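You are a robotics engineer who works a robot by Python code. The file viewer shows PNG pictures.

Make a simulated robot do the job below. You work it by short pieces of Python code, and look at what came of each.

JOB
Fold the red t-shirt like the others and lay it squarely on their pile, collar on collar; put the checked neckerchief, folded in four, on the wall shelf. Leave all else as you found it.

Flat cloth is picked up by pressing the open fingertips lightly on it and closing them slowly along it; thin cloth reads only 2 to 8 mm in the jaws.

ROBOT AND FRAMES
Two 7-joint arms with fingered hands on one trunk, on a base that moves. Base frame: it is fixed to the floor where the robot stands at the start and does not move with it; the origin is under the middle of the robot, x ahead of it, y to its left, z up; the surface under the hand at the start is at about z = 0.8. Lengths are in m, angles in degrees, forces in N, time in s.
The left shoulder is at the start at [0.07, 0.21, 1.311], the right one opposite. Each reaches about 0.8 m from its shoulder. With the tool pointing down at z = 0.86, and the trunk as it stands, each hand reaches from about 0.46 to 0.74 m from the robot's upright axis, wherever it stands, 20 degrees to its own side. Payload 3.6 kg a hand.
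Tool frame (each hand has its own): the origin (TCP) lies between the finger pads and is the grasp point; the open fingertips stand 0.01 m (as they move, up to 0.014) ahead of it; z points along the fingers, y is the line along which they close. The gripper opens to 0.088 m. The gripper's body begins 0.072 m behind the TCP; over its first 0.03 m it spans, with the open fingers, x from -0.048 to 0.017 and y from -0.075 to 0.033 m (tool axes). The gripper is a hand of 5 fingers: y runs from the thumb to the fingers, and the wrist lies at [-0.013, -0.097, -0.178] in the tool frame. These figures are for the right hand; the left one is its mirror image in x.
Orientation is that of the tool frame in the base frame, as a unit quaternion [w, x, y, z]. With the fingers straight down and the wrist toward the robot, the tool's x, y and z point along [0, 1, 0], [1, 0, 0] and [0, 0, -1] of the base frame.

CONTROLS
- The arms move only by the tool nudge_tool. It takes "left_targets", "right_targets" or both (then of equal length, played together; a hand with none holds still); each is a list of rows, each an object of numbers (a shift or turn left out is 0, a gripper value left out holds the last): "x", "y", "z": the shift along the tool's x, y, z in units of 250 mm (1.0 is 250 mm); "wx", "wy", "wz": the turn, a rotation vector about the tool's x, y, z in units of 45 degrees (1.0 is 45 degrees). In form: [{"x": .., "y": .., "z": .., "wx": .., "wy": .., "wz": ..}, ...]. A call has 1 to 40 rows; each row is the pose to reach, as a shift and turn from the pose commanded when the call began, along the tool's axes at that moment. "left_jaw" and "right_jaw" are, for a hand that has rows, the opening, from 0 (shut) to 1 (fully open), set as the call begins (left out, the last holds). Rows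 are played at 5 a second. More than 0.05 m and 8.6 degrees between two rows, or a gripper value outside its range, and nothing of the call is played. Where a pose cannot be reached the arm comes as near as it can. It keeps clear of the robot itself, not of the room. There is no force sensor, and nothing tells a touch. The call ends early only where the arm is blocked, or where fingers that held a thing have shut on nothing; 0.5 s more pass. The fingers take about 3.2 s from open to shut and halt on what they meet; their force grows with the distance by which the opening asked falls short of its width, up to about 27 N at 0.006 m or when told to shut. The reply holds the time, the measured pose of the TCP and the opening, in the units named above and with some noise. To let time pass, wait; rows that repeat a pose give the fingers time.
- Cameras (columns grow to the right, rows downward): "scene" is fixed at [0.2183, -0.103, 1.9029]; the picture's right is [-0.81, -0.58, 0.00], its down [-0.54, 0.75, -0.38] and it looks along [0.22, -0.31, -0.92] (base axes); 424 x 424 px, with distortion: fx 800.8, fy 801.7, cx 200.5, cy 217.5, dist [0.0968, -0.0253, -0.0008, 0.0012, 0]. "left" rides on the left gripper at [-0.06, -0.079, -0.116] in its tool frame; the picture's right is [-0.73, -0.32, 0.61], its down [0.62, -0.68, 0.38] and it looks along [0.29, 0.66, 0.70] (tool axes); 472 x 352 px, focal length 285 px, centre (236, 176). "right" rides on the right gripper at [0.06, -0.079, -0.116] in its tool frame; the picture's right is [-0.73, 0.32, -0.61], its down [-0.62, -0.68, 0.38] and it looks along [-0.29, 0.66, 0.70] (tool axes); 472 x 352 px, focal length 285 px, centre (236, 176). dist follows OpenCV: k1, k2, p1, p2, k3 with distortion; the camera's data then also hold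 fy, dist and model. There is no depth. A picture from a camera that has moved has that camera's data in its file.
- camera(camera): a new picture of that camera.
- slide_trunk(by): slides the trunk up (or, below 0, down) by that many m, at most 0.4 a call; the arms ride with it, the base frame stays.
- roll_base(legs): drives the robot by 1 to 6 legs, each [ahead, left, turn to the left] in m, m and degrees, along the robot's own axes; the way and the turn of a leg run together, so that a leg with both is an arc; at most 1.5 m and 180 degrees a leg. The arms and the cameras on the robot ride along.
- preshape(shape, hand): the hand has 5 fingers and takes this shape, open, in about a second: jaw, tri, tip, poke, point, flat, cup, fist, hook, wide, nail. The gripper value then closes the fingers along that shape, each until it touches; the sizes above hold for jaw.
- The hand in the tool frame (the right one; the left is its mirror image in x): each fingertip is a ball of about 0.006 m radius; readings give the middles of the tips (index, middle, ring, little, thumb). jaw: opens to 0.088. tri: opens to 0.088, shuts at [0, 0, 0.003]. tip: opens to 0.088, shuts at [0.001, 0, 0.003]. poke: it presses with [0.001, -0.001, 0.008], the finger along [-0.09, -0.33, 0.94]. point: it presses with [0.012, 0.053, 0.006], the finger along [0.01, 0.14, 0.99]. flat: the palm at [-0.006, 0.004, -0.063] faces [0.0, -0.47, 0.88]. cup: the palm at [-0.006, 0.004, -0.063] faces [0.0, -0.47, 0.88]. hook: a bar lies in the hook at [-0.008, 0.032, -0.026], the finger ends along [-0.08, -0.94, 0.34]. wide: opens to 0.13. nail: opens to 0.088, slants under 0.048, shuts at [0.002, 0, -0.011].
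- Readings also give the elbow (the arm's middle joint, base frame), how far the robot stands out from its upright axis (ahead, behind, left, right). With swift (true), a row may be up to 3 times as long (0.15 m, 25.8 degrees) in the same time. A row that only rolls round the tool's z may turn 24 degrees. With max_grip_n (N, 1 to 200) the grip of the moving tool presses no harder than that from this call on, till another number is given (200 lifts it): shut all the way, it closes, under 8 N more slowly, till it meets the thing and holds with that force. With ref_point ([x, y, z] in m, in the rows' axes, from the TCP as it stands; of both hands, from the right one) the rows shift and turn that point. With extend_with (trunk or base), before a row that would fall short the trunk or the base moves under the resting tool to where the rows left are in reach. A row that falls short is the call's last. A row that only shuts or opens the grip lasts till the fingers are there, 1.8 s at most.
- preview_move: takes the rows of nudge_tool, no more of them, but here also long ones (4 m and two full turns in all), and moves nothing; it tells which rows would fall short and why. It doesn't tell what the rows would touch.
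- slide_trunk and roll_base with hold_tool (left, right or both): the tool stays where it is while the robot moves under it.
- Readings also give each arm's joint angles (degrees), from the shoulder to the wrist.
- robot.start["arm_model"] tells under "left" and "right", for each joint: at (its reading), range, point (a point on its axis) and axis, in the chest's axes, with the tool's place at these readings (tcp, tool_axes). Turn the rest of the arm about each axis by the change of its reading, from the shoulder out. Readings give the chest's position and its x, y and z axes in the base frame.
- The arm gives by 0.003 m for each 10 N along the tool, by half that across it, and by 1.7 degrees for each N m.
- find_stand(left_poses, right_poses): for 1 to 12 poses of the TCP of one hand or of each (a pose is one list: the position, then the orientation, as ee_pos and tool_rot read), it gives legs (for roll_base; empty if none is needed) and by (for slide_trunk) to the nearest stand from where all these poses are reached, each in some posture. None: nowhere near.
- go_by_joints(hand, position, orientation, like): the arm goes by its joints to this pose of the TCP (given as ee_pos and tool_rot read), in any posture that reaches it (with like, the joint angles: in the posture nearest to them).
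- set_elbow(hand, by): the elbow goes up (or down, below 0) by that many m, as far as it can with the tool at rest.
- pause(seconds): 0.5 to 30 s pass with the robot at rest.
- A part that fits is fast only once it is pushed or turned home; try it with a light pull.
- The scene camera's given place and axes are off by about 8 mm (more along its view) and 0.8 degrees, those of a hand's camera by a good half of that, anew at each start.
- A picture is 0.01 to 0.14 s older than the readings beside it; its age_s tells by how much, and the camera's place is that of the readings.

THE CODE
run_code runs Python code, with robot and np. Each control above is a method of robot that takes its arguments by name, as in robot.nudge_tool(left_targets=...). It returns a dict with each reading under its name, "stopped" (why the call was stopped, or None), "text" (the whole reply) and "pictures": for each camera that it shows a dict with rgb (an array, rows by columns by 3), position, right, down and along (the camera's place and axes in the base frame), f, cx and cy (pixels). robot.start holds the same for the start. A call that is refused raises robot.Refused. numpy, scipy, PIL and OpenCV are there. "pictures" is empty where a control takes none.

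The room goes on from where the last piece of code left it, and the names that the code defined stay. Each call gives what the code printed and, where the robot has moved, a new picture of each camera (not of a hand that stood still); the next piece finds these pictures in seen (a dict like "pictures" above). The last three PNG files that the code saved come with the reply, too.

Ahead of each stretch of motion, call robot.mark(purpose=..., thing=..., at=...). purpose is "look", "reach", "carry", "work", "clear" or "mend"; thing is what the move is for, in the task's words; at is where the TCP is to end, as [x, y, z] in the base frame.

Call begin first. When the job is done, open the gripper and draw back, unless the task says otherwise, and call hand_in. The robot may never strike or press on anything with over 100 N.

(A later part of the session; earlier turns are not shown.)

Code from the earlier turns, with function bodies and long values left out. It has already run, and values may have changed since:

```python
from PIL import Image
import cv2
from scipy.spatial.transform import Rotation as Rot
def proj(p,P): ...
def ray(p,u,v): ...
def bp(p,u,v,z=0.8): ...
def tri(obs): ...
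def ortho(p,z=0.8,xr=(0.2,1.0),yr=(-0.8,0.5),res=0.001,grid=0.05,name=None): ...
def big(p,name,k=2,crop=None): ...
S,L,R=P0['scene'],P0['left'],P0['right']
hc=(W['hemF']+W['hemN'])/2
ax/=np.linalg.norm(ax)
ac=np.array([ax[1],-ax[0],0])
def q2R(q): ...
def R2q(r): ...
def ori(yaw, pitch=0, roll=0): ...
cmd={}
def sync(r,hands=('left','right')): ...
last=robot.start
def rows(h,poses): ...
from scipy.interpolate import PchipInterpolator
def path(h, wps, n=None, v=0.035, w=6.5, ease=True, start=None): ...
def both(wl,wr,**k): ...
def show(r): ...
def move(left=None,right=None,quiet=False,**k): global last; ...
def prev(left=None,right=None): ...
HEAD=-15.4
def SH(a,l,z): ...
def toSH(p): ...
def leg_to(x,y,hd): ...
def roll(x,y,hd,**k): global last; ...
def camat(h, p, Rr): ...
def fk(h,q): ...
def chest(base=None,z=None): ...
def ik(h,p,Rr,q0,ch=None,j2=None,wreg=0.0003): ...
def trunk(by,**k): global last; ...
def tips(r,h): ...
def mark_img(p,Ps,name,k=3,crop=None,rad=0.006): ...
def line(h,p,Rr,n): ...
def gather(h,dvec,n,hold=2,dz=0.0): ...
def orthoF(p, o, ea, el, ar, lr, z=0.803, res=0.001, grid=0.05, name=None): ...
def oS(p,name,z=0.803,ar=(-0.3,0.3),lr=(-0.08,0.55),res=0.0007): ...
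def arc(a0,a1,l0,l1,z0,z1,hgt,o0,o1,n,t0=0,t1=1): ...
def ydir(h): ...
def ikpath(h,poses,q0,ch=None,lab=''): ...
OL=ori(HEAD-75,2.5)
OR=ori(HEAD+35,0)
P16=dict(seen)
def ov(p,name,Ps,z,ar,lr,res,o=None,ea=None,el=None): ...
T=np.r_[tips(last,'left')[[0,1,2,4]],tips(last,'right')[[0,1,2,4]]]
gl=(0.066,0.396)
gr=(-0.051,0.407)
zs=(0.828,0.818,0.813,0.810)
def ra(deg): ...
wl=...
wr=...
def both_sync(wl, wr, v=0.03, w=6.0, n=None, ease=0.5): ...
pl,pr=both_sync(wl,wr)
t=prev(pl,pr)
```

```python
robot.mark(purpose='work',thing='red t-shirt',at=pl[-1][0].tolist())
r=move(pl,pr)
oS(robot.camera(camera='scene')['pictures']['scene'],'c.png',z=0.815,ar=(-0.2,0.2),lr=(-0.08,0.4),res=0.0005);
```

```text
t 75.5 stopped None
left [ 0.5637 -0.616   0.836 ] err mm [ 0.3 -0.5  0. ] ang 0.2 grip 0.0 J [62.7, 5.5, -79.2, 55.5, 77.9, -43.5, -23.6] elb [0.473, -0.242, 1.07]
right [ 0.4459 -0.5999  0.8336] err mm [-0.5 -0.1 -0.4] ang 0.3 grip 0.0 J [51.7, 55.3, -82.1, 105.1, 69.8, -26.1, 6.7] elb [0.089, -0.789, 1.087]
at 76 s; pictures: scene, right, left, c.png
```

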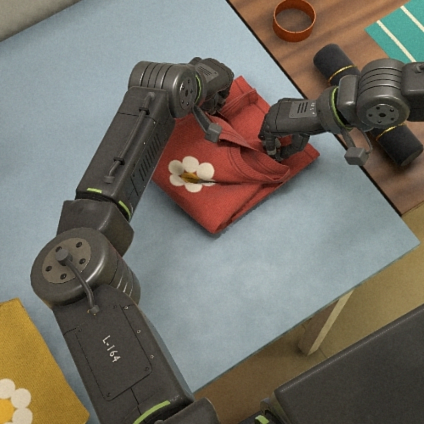

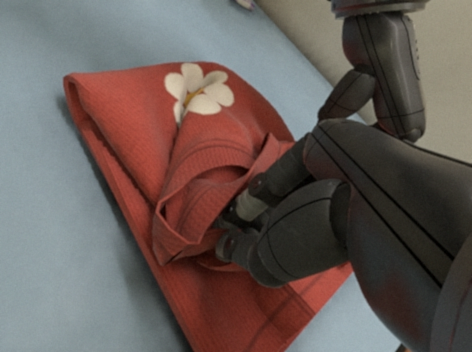

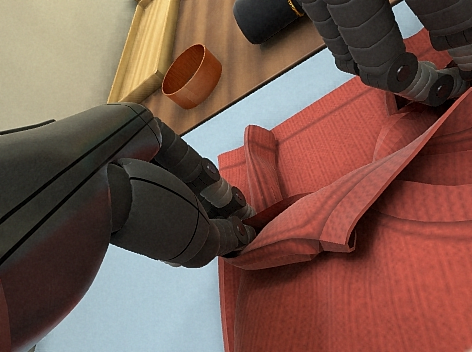

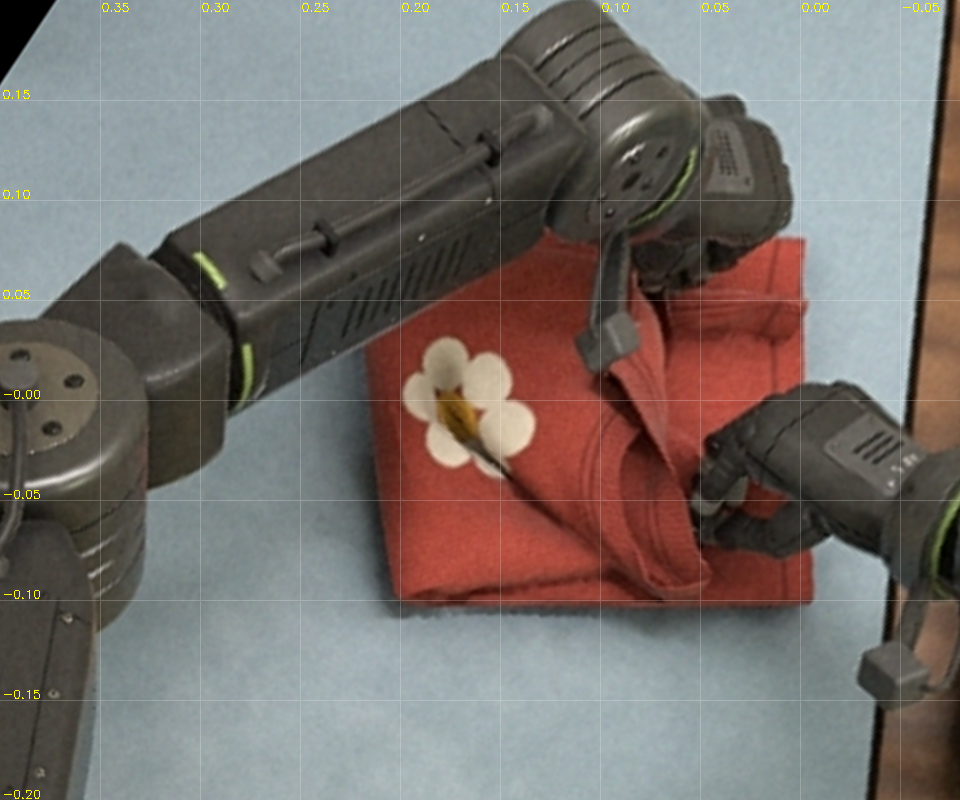

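```python
P18=dict(seen)
big(P18['right'],'a.png',4,(40,40,370,352)); big(P18['left'],'b.png',4,(190,30,472,352)); big(P18['scene'],'c.png',7,(140,60,330,245))
print([toSH(t).round(3).tolist() for t in tips(last,'left')],[toSH(t).round(3).tolist() for t in tips(last,'right')])
```

```text
[[0.048, 0.075, 0.833], [0.062, 0.079, 0.833], [0.074, 0.085, 0.836], [0.089, 0.086, 0.846], [0.052, 0.084, 0.832]] [[-0.071, 0.066, 0.833], [-0.061, 0.054, 0.829], [-0.053, 0.042, 0.829], [-0.044, 0.031, 0.836], [-0.071, 0.056, 0.831]]
at 76 s; pictures: a.png, b.png, c.png
```

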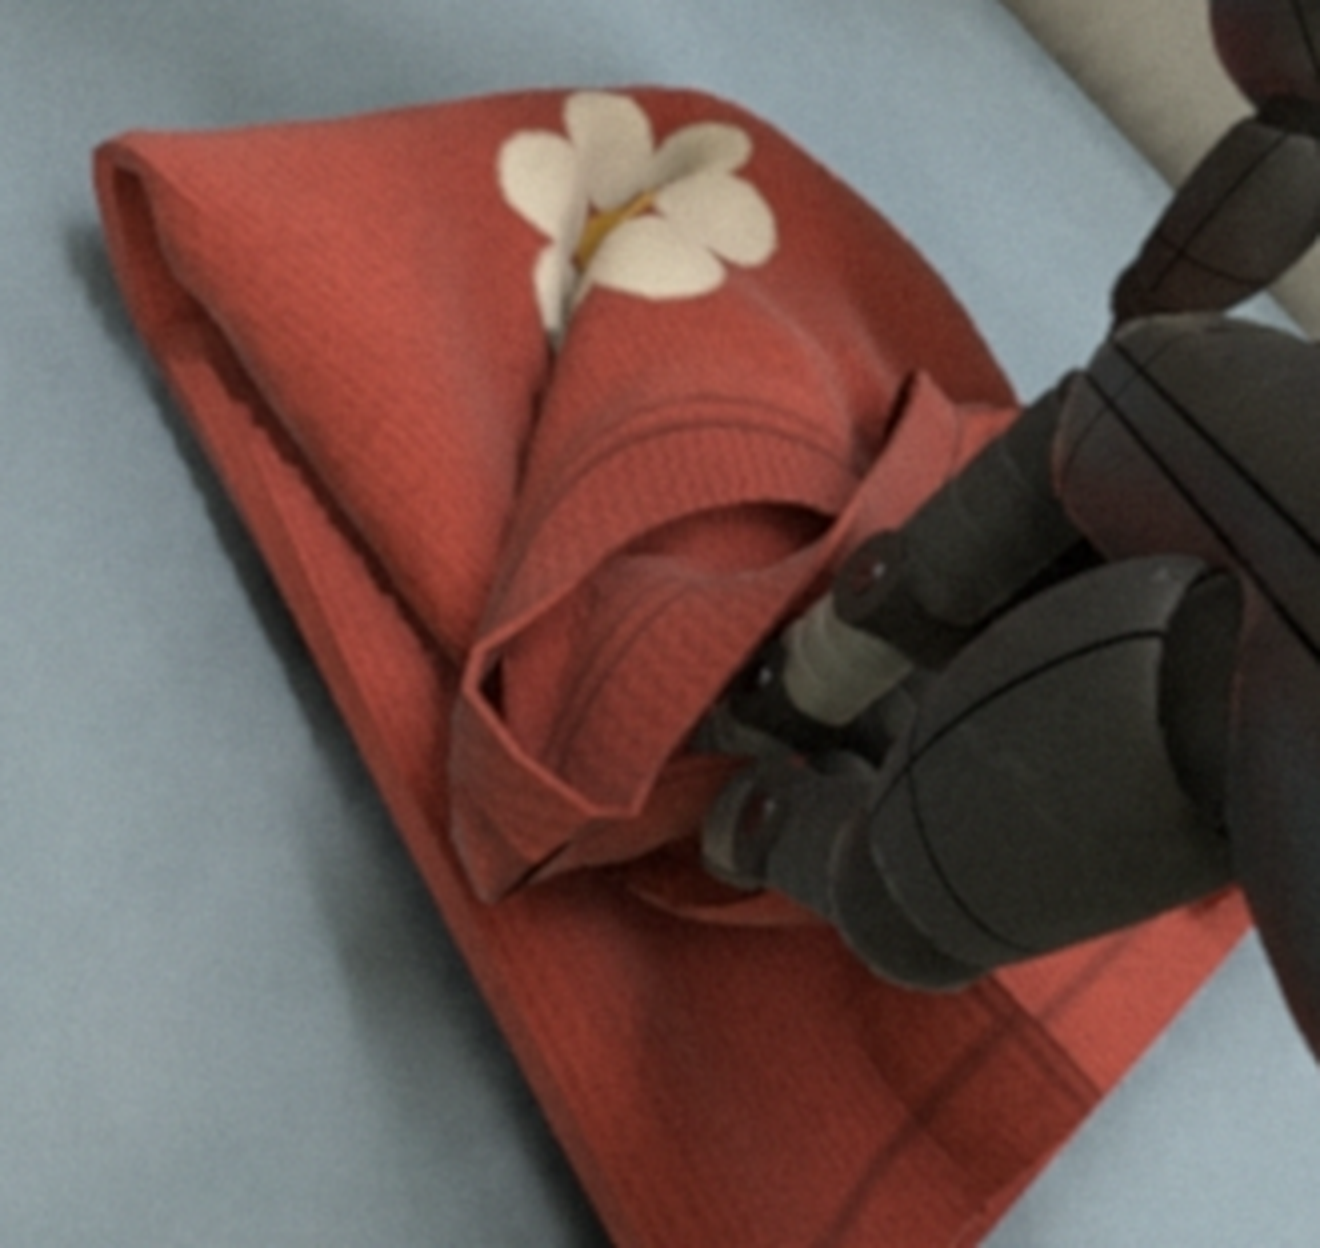

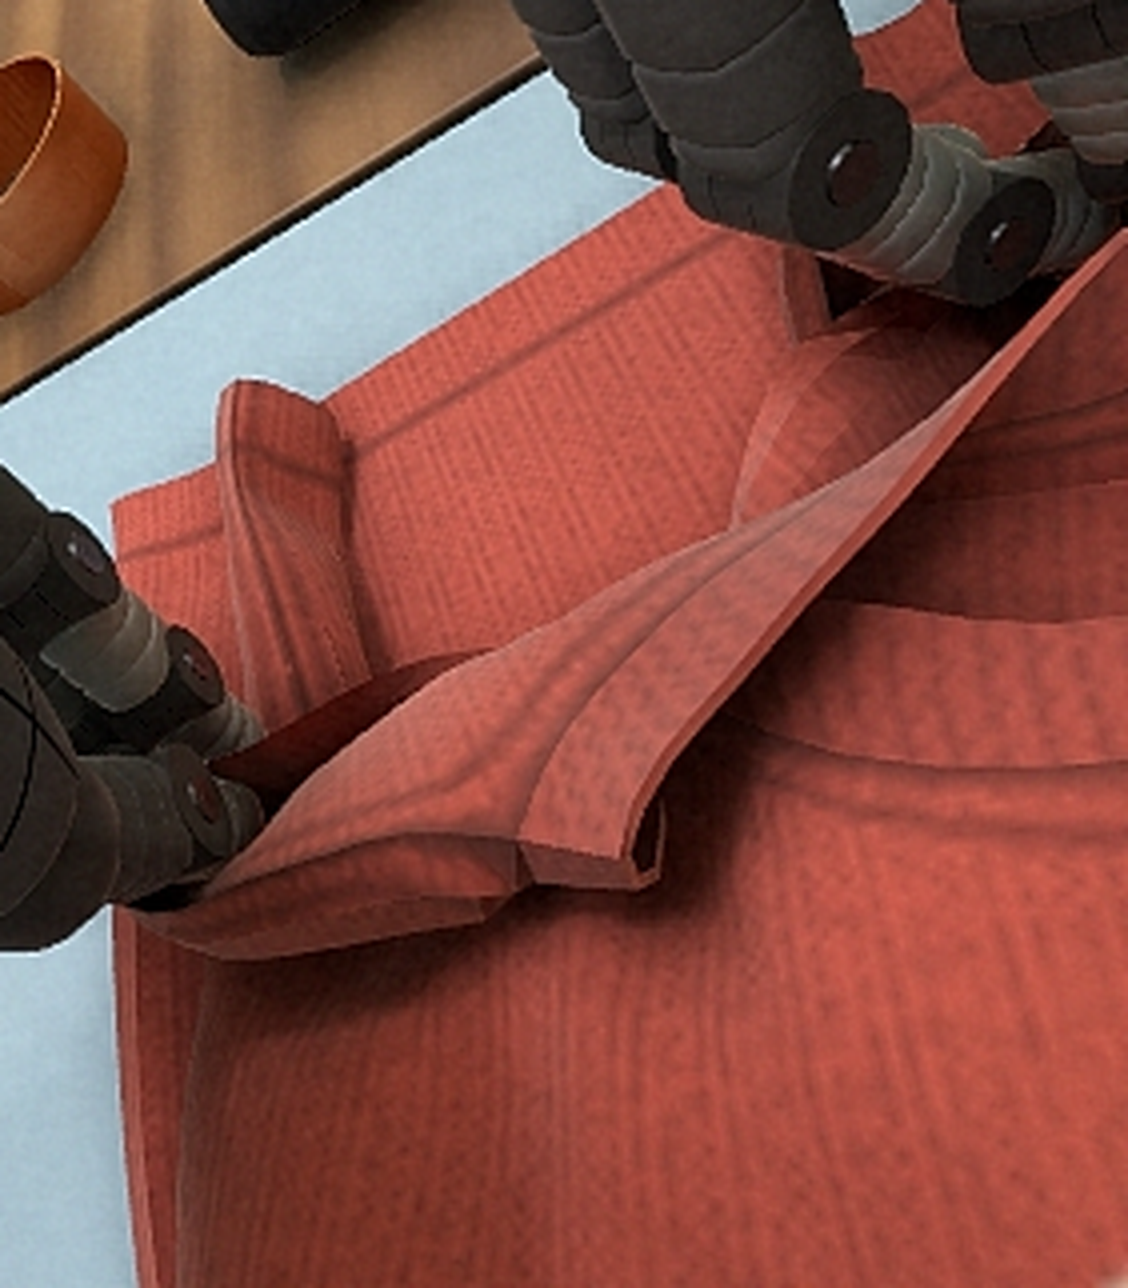

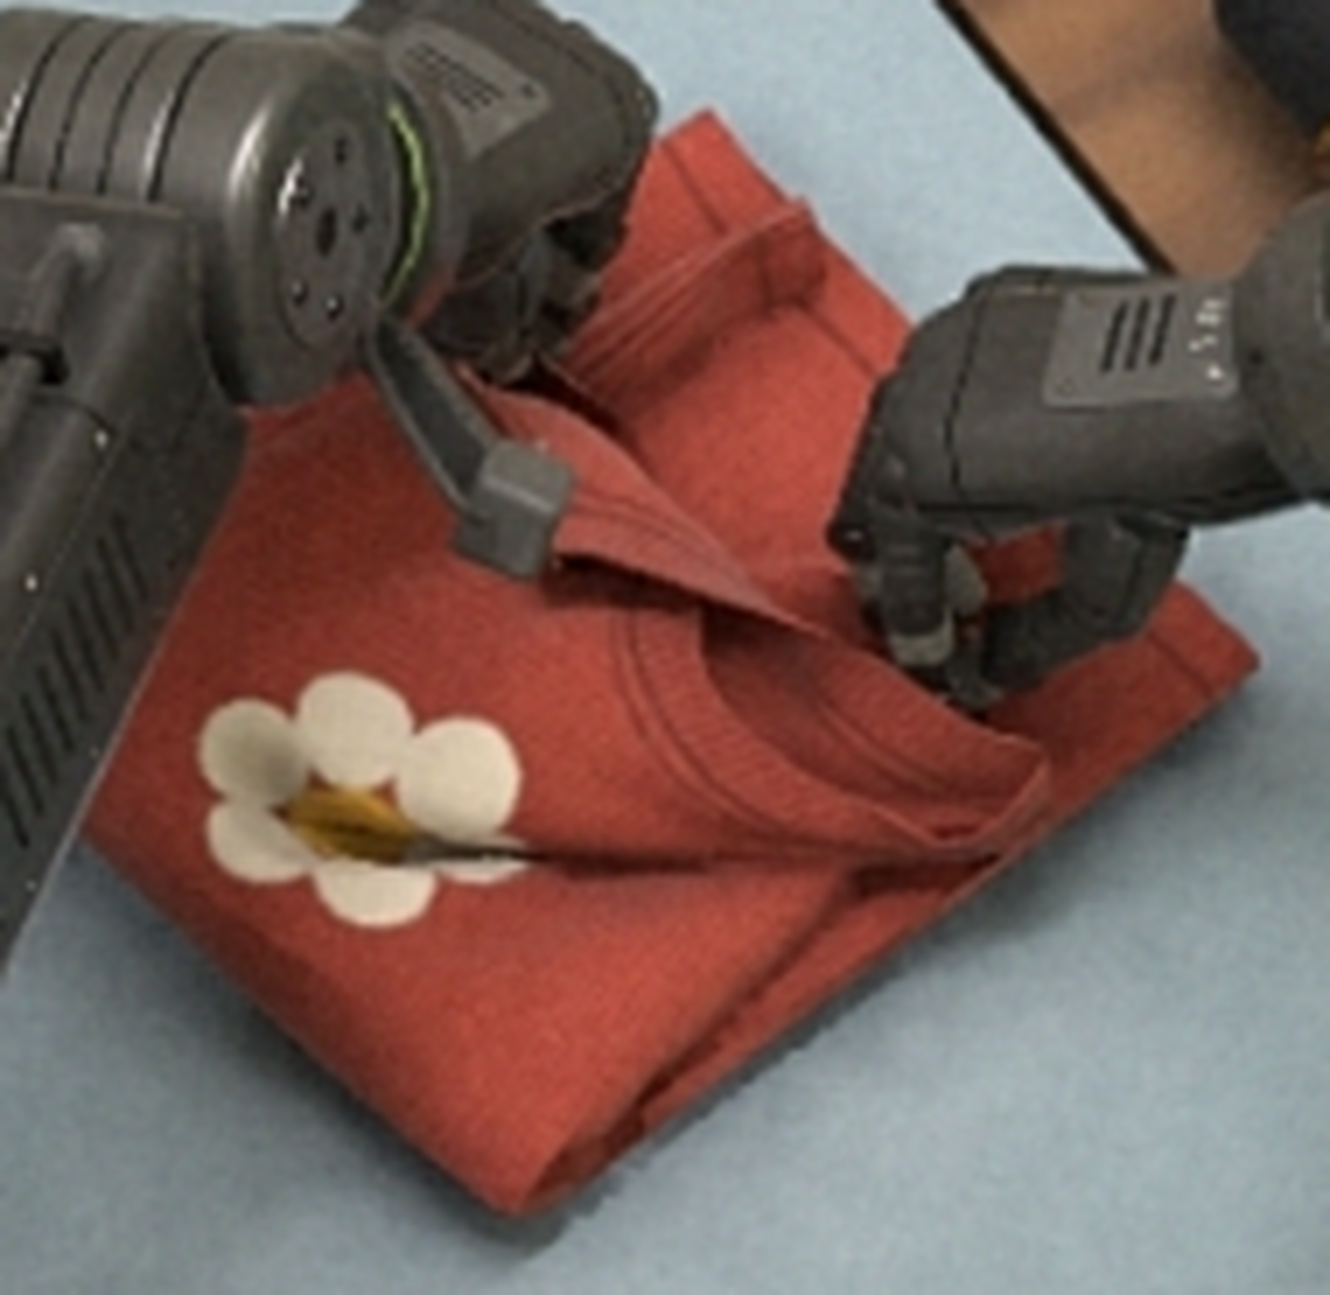

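```python
OR2=ra(15)*ori(HEAD-20,0)
pr=path('right',[(SH(-0.072,0.056,0.838),ra(15)*ori(HEAD+8,0)),(SH(-0.078,0.052,0.835),OR2)],n=9)
t=prev(None,pr); print(t)
if t.startswith('every'):
    robot.mark(purpose='work',thing='red t-shirt',at=pr[-1][0].tolist())
    r=move(None,pr)
    c=robot.camera(camera='scene')['pictures']['scene']; big(c,'a.png',6,(140,60,340,245))
    big(robot.camera(camera='left')['pictures']['left'],'b.png',2.5)
```

```text
every row is in reach
right fingertips at the last pose, as now bent (base frame): [[0.432, -0.6, 0.834], [0.424, -0.612, 0.829], [0.416, -0.623, 0.829], [0.41, -0.637, 0.835], [0.423, -0.603, 0.834]]
t 77.8 stopped None
left [ 0.5636 -0.616   0.836 ] err mm [ 0.2 -0.5  0. ] ang 0.2 grip 0.0 J [62.7, 5.5, -79.3, 55.3, 78.0, -43.4, -23.7] elb [0.473, -0.242, 1.071]
right [ 0.4299 -0.6056  0.8349] err mm [-1.3  0.4 -0.1] ang 0.4 grip 0.0 J [35.2, 48.4, -64.1, 118.5, 23.1, -69.1, 82.2] elb [0.082, -0.759, 1.032]
at 78 s; pictures: scene, right, a.png, b.png
```

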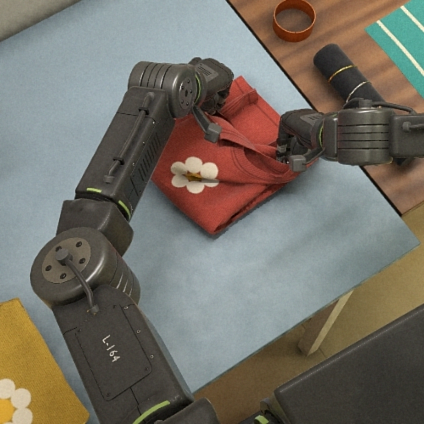

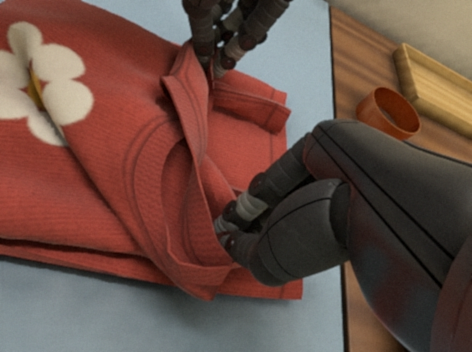

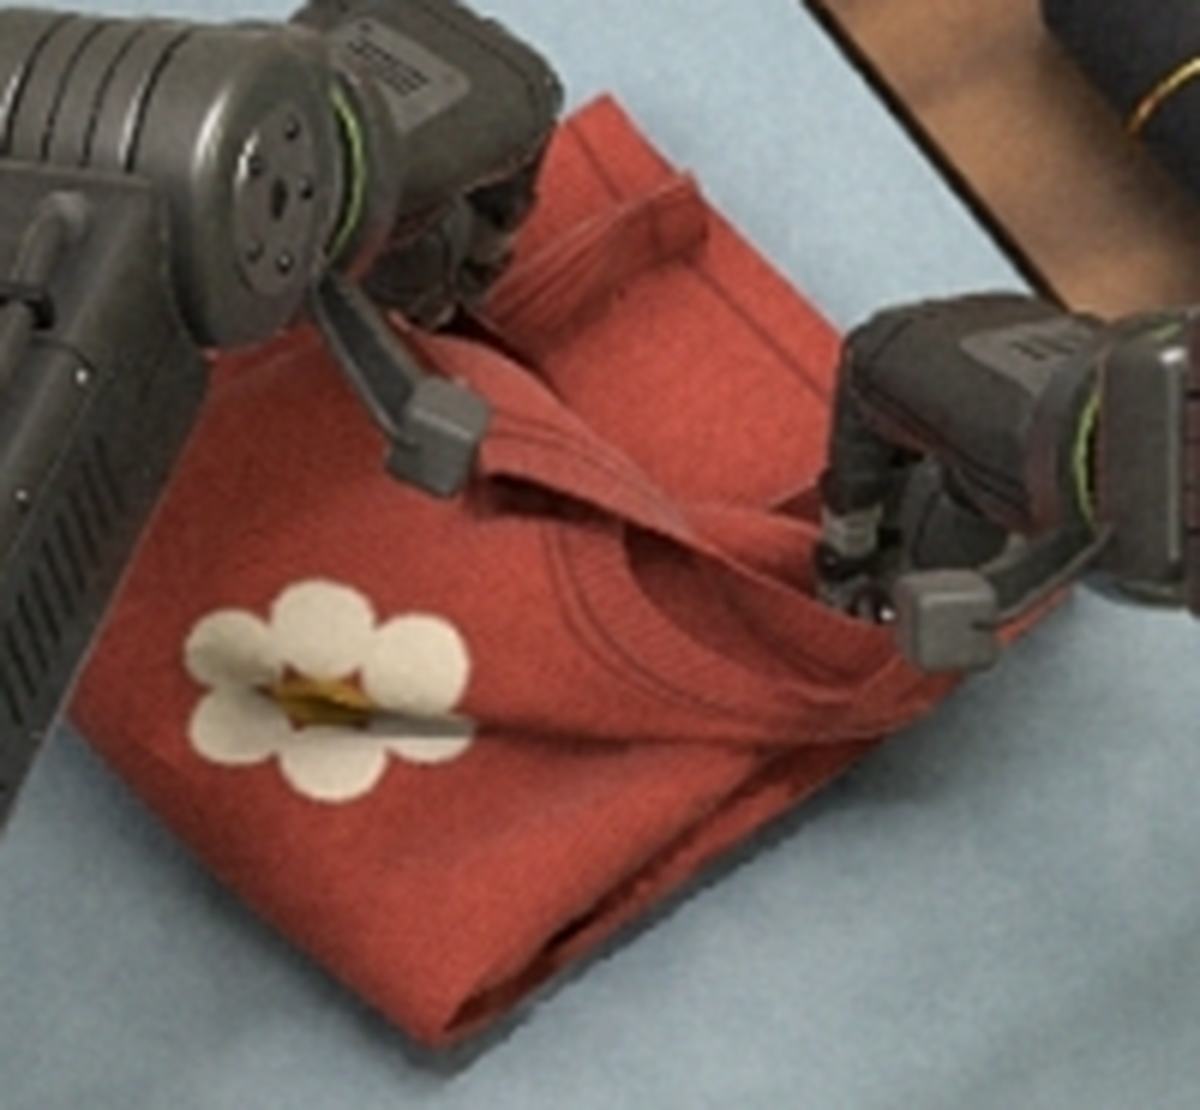

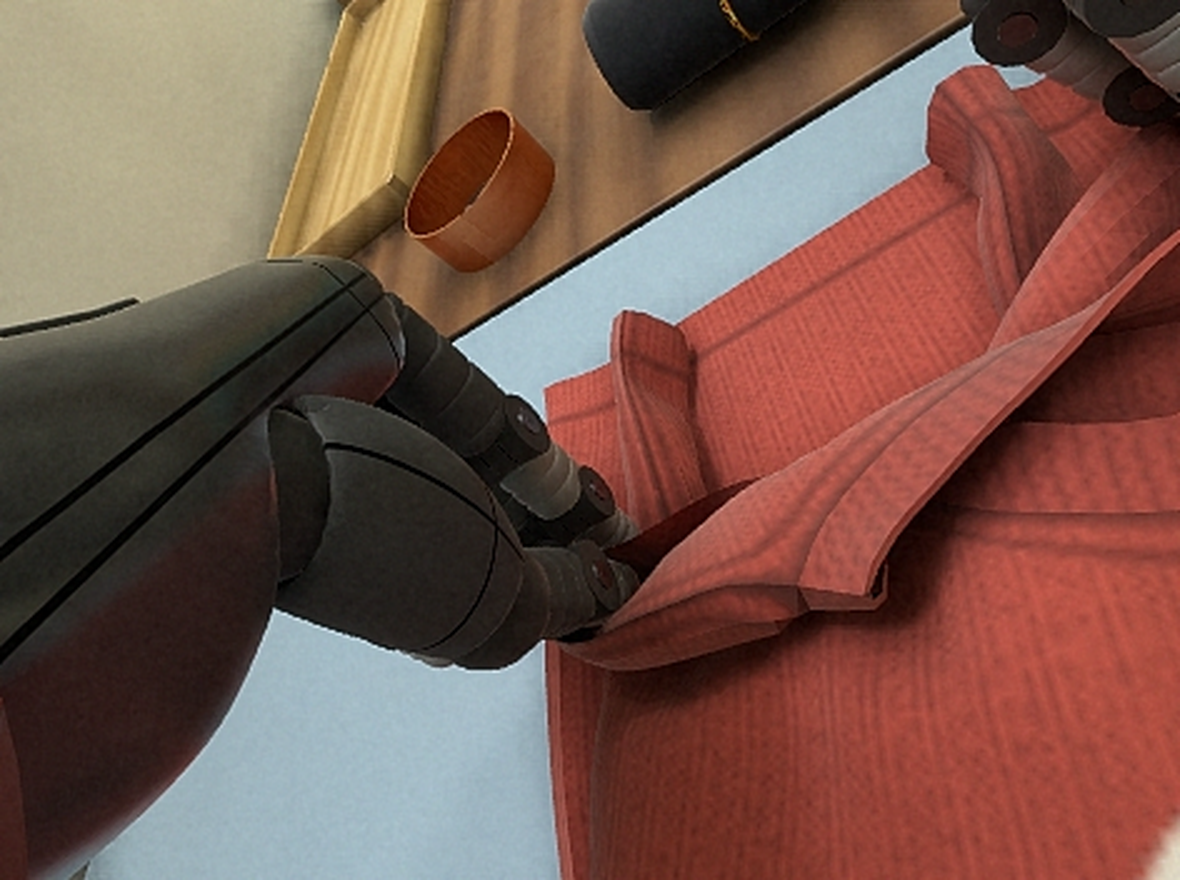

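```python
P19=dict(seen)
OL2=ori(HEAD-70,2.5)
pl,pr=both_sync([(SH(0.060,0.058,0.848),OL2),(SH(0.064,0.036,0.840),OL2)],[(SH(-0.066,0.050,0.850),OR2),(SH(-0.056,0.042,0.842),OR2)],n=8)
t=prev(pl,pr); print(t)
if t.startswith('every'):
    robot.mark(purpose='work',thing='red t-shirt',at=pl[-1][0].tolist())
    r=move(pl,pr)
    c=robot.camera(camera='scene')['pictures']['scene']; big(c,'a.png',6,(140,60,340,245))
    oS(c,'c.png',z=0.82,ar=(-0.2,0.2),lr=(-0.08,0.4),res=0.0005);
```

```text
every row is in reach
left fingertips at the last pose, as now bent (base frame): [[0.56, -0.662, 0.837], [0.573, -0.66, 0.837], [0.587, -0.656, 0.84], [0.6, -0.657, 0.85], [0.565, -0.652, 0.837]]
right fingertips at the last pose, as now bent (base frame): [[0.451, -0.615, 0.841], [0.443, -0.628, 0.835], [0.434, -0.638, 0.836], [0.429, -0.653, 0.842], [0.442, -0.619, 0.841]]
t 79.7 stopped None
left [ 0.5646 -0.6593  0.8398] err mm [ 0.8 -0.2 -0.2] ang 0.0 grip 0.0 J [66.0, -4.6, -82.9, 41.3, 80.8, -39.9, -21.3] elb [0.452, -0.292, 1.087]
right [ 0.4491 -0.6209  0.8413] err mm [-0.6  0.5 -0.7] ang 0.2 grip 0.0 J [37.6, 47.3, -62.8, 114.5, 26.6, -68.2, 79.2] elb [0.093, -0.76, 1.036]
at 80 s; pictures: scene, right, left, a.png, c.png
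```

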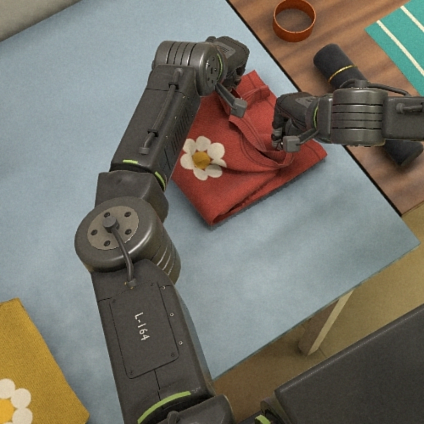

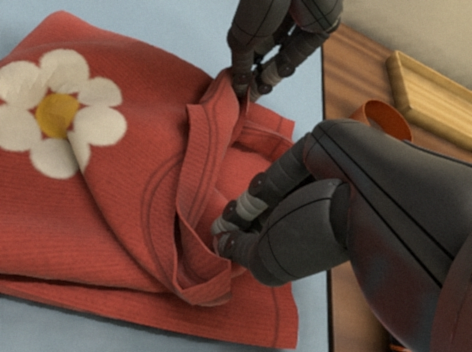

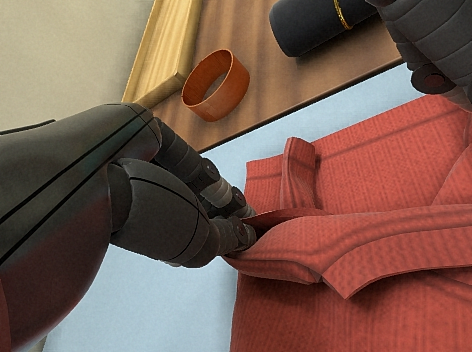

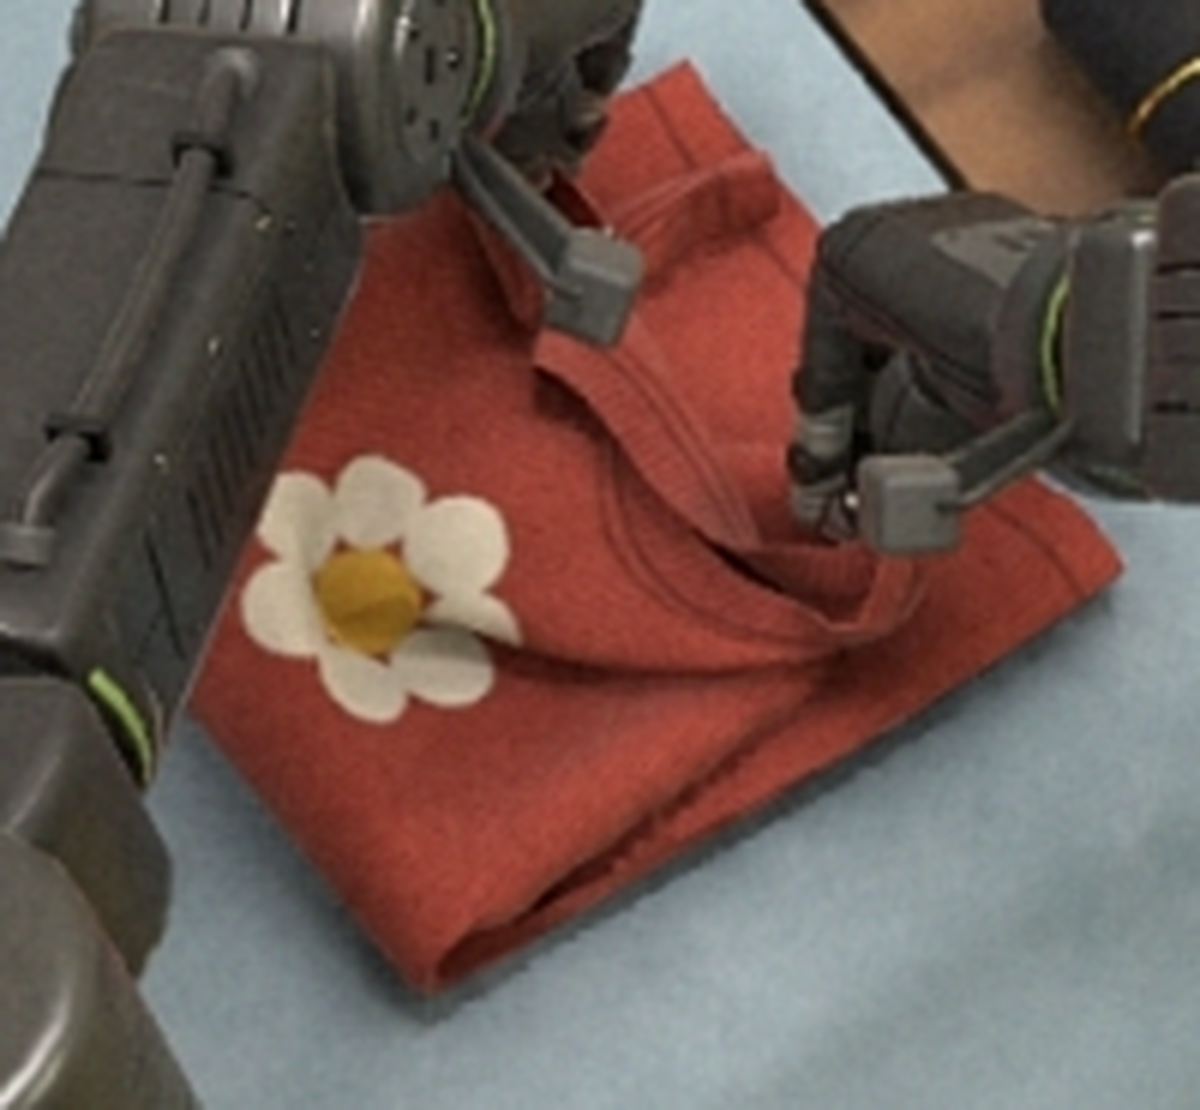

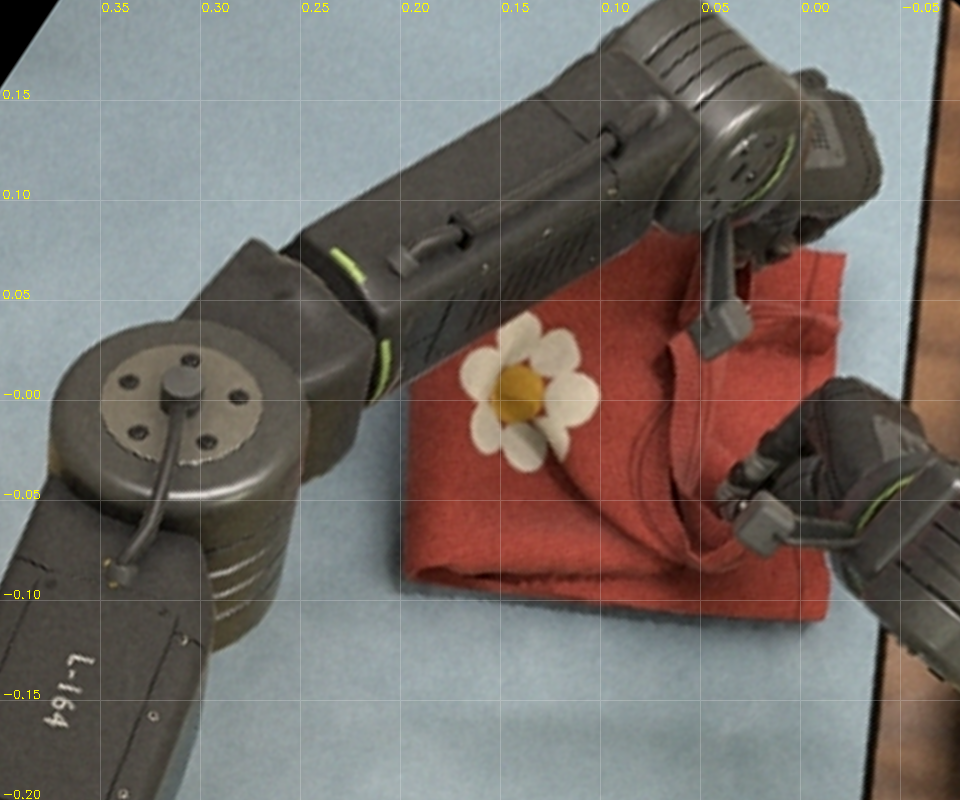

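```python
P20=dict(seen)
pl=path('left',[(SH(0.062,0.004,0.838),ori(HEAD-62,6))],n=8,ease=False)
pr=path('right',[(SH(-0.058,0.010,0.848),ra(8)*ori(HEAD-20,0))],n=8,ease=False)
t=prev(pl,pr); print(t)
if t.startswith('every'):
    robot.mark(purpose='clear',thing='red t-shirt',at=pl[-1][0].tolist())
    r=move(pl,pr,left_jaw=0.3,right_jaw=0.3)
    c=robot.camera(camera='scene')['pictures']['scene']; big(c,'a.png',6,(140,50,340,245))
    oS(c,'c.png',z=0.82,ar=(-0.2,0.2),lr=(-0.08,0.4),res=0.0005);
```

```text
every row is in reach
left fingertips at the last pose, as now bent (base frame): [[0.55, -0.693, 0.835], [0.563, -0.689, 0.835], [0.576, -0.684, 0.838], [0.589, -0.682, 0.848], [0.553, -0.683, 0.834]]
right fingertips at the last pose, as now bent (base frame): [[0.441, -0.646, 0.846], [0.432, -0.659, 0.842], [0.424, -0.669, 0.845], [0.418, -0.683, 0.853], [0.432, -0.649, 0.847]]
t 82.6 stopped None
left [ 0.5536 -0.6897  0.8383] err mm [ 0.2 -0.2  0.3] ang 0.2 grip 0.0288 J [65.5, -8.6, -85.7, 39.5, 71.4, -33.5, -4.7] elb [0.438, -0.309, 1.086]
right [ 0.4384 -0.6517  0.8475] err mm [-0.9  0.1 -0.5] ang 0.3 grip 0.0258 J [38.8, 49.9, -63.2, 115.8, 24.7, -71.9, 76.6] elb [0.086, -0.768, 1.046]
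at 83 s; pictures: scene, right, left, a.png, c.png
```

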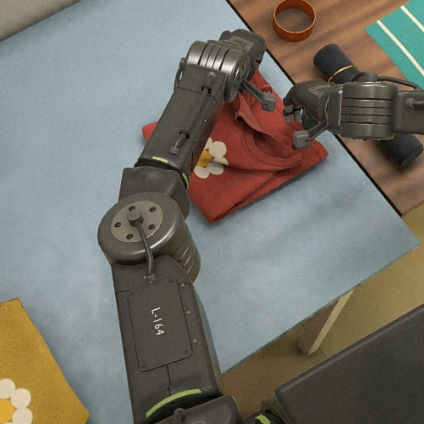

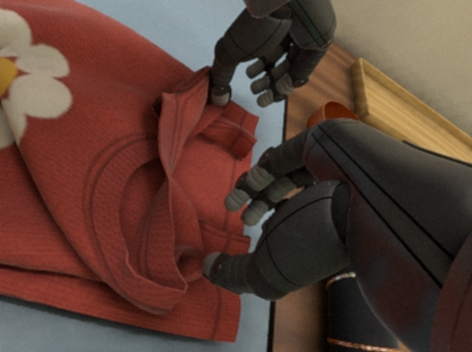

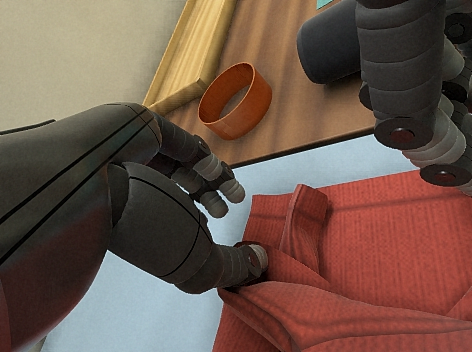

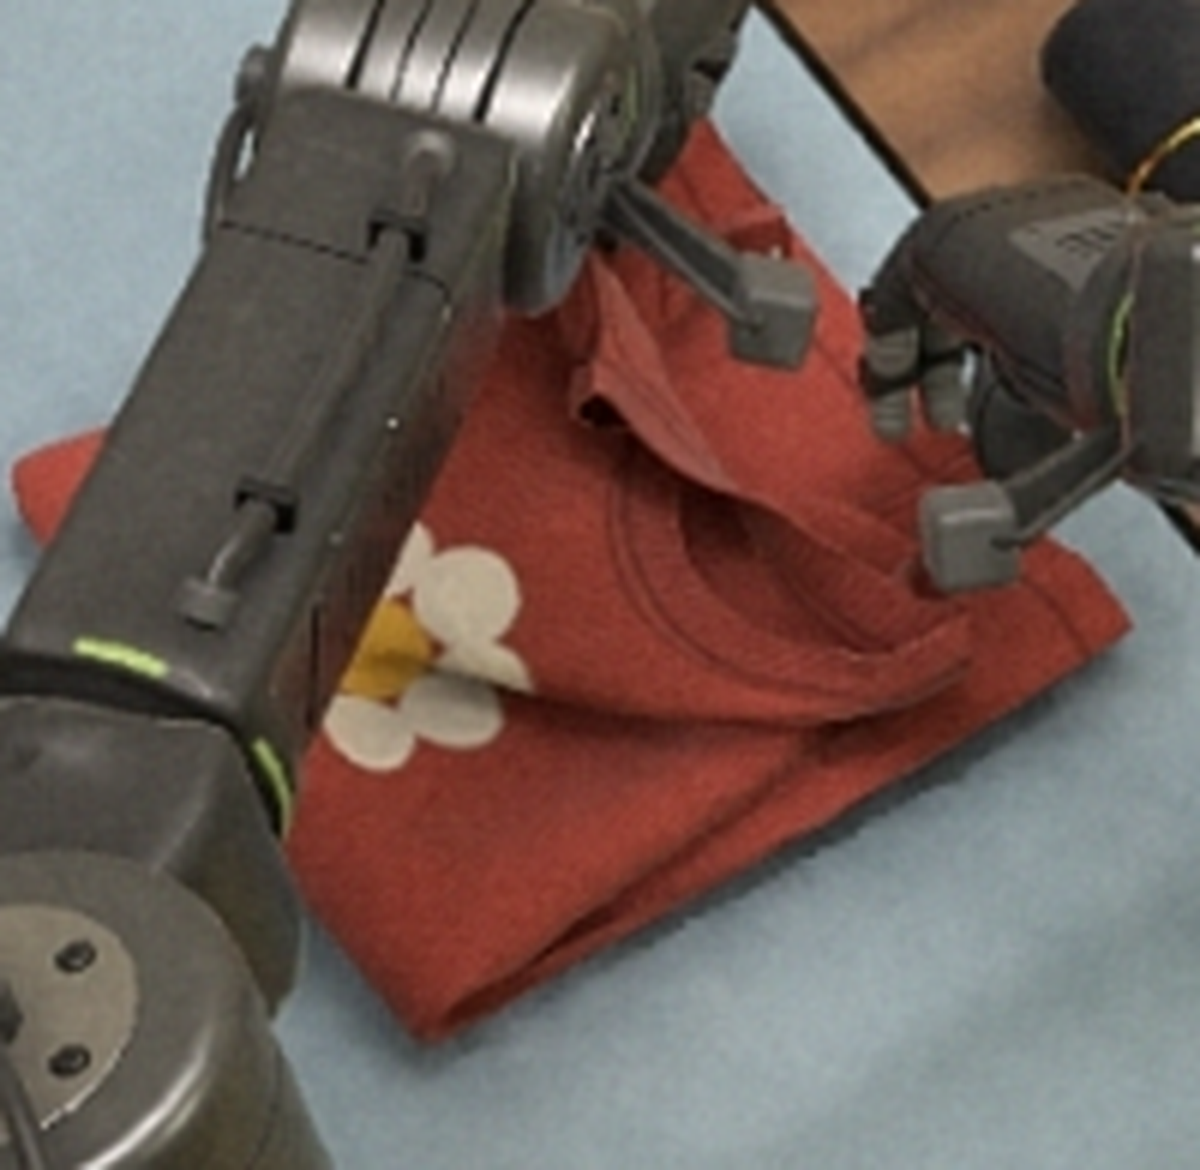

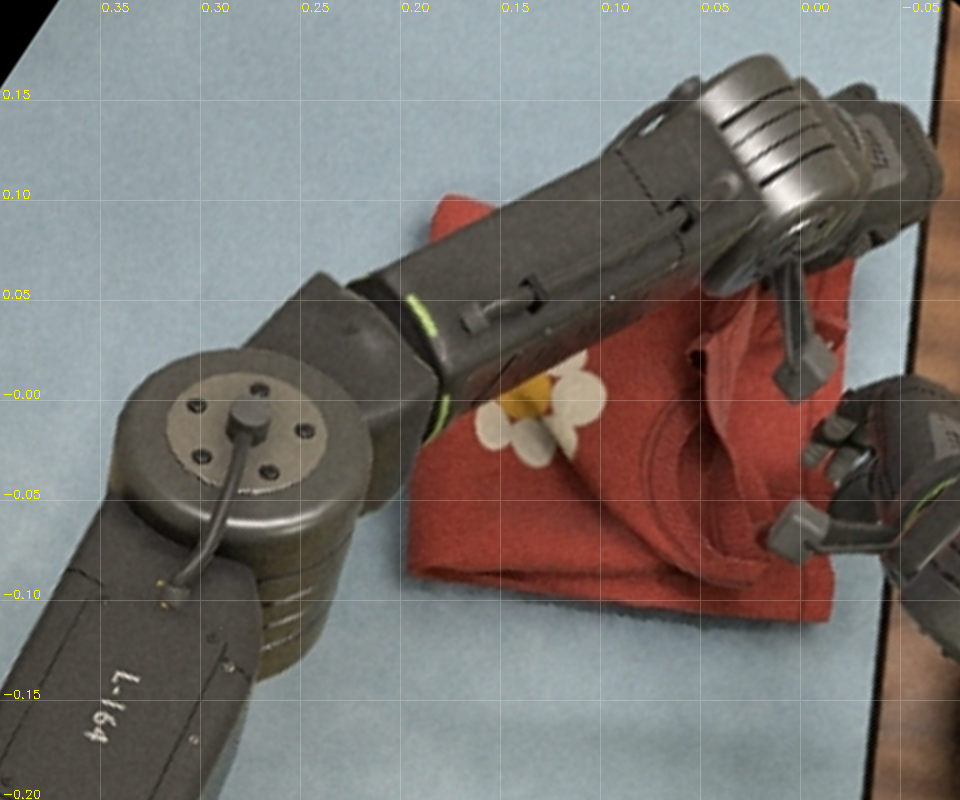

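```python
P21=dict(seen)
big(P21['right'],'a.png',4,(0,0,300,352)); big(P21['left'],'b.png',4,(170,150,472,352))
oS(P21['right'],'c.png',z=0.825,ar=(-0.14,0.14),lr=(-0.06,0.24),res=0.0003);
print([toSH(t).round(3).tolist() for t in tips(last,'left')],[toSH(t).round(3).tolist() for t in tips(last,'right')])
Rr_,Sc=P21['right'],P21['scene']
print('far tip',toSH(tri([(Rr_,163,93),(Sc,140+590/6,50+370/6)])[0]),'near tip',toSH(tri([(Rr_,186,290),(Sc,140+965/6,50+622/6)])[0]))
```

```text
[[0.066, -0.017, 0.837], [0.079, -0.009, 0.837], [0.091, -0.002, 0.84], [0.103, 0.004, 0.85], [0.053, 0.022, 0.835]] [[-0.039, 0.009, 0.845], [-0.044, -0.004, 0.842], [-0.049, -0.018, 0.844], [-0.052, -0.032, 0.851], [-0.077, 0.016, 0.845]]
far tip [0.01757542 0.0587133  0.84641854] near tip [-0.09114231  0.02870548  0.84333423]
at 83 s; pictures: a.png, b.png, c.png
```

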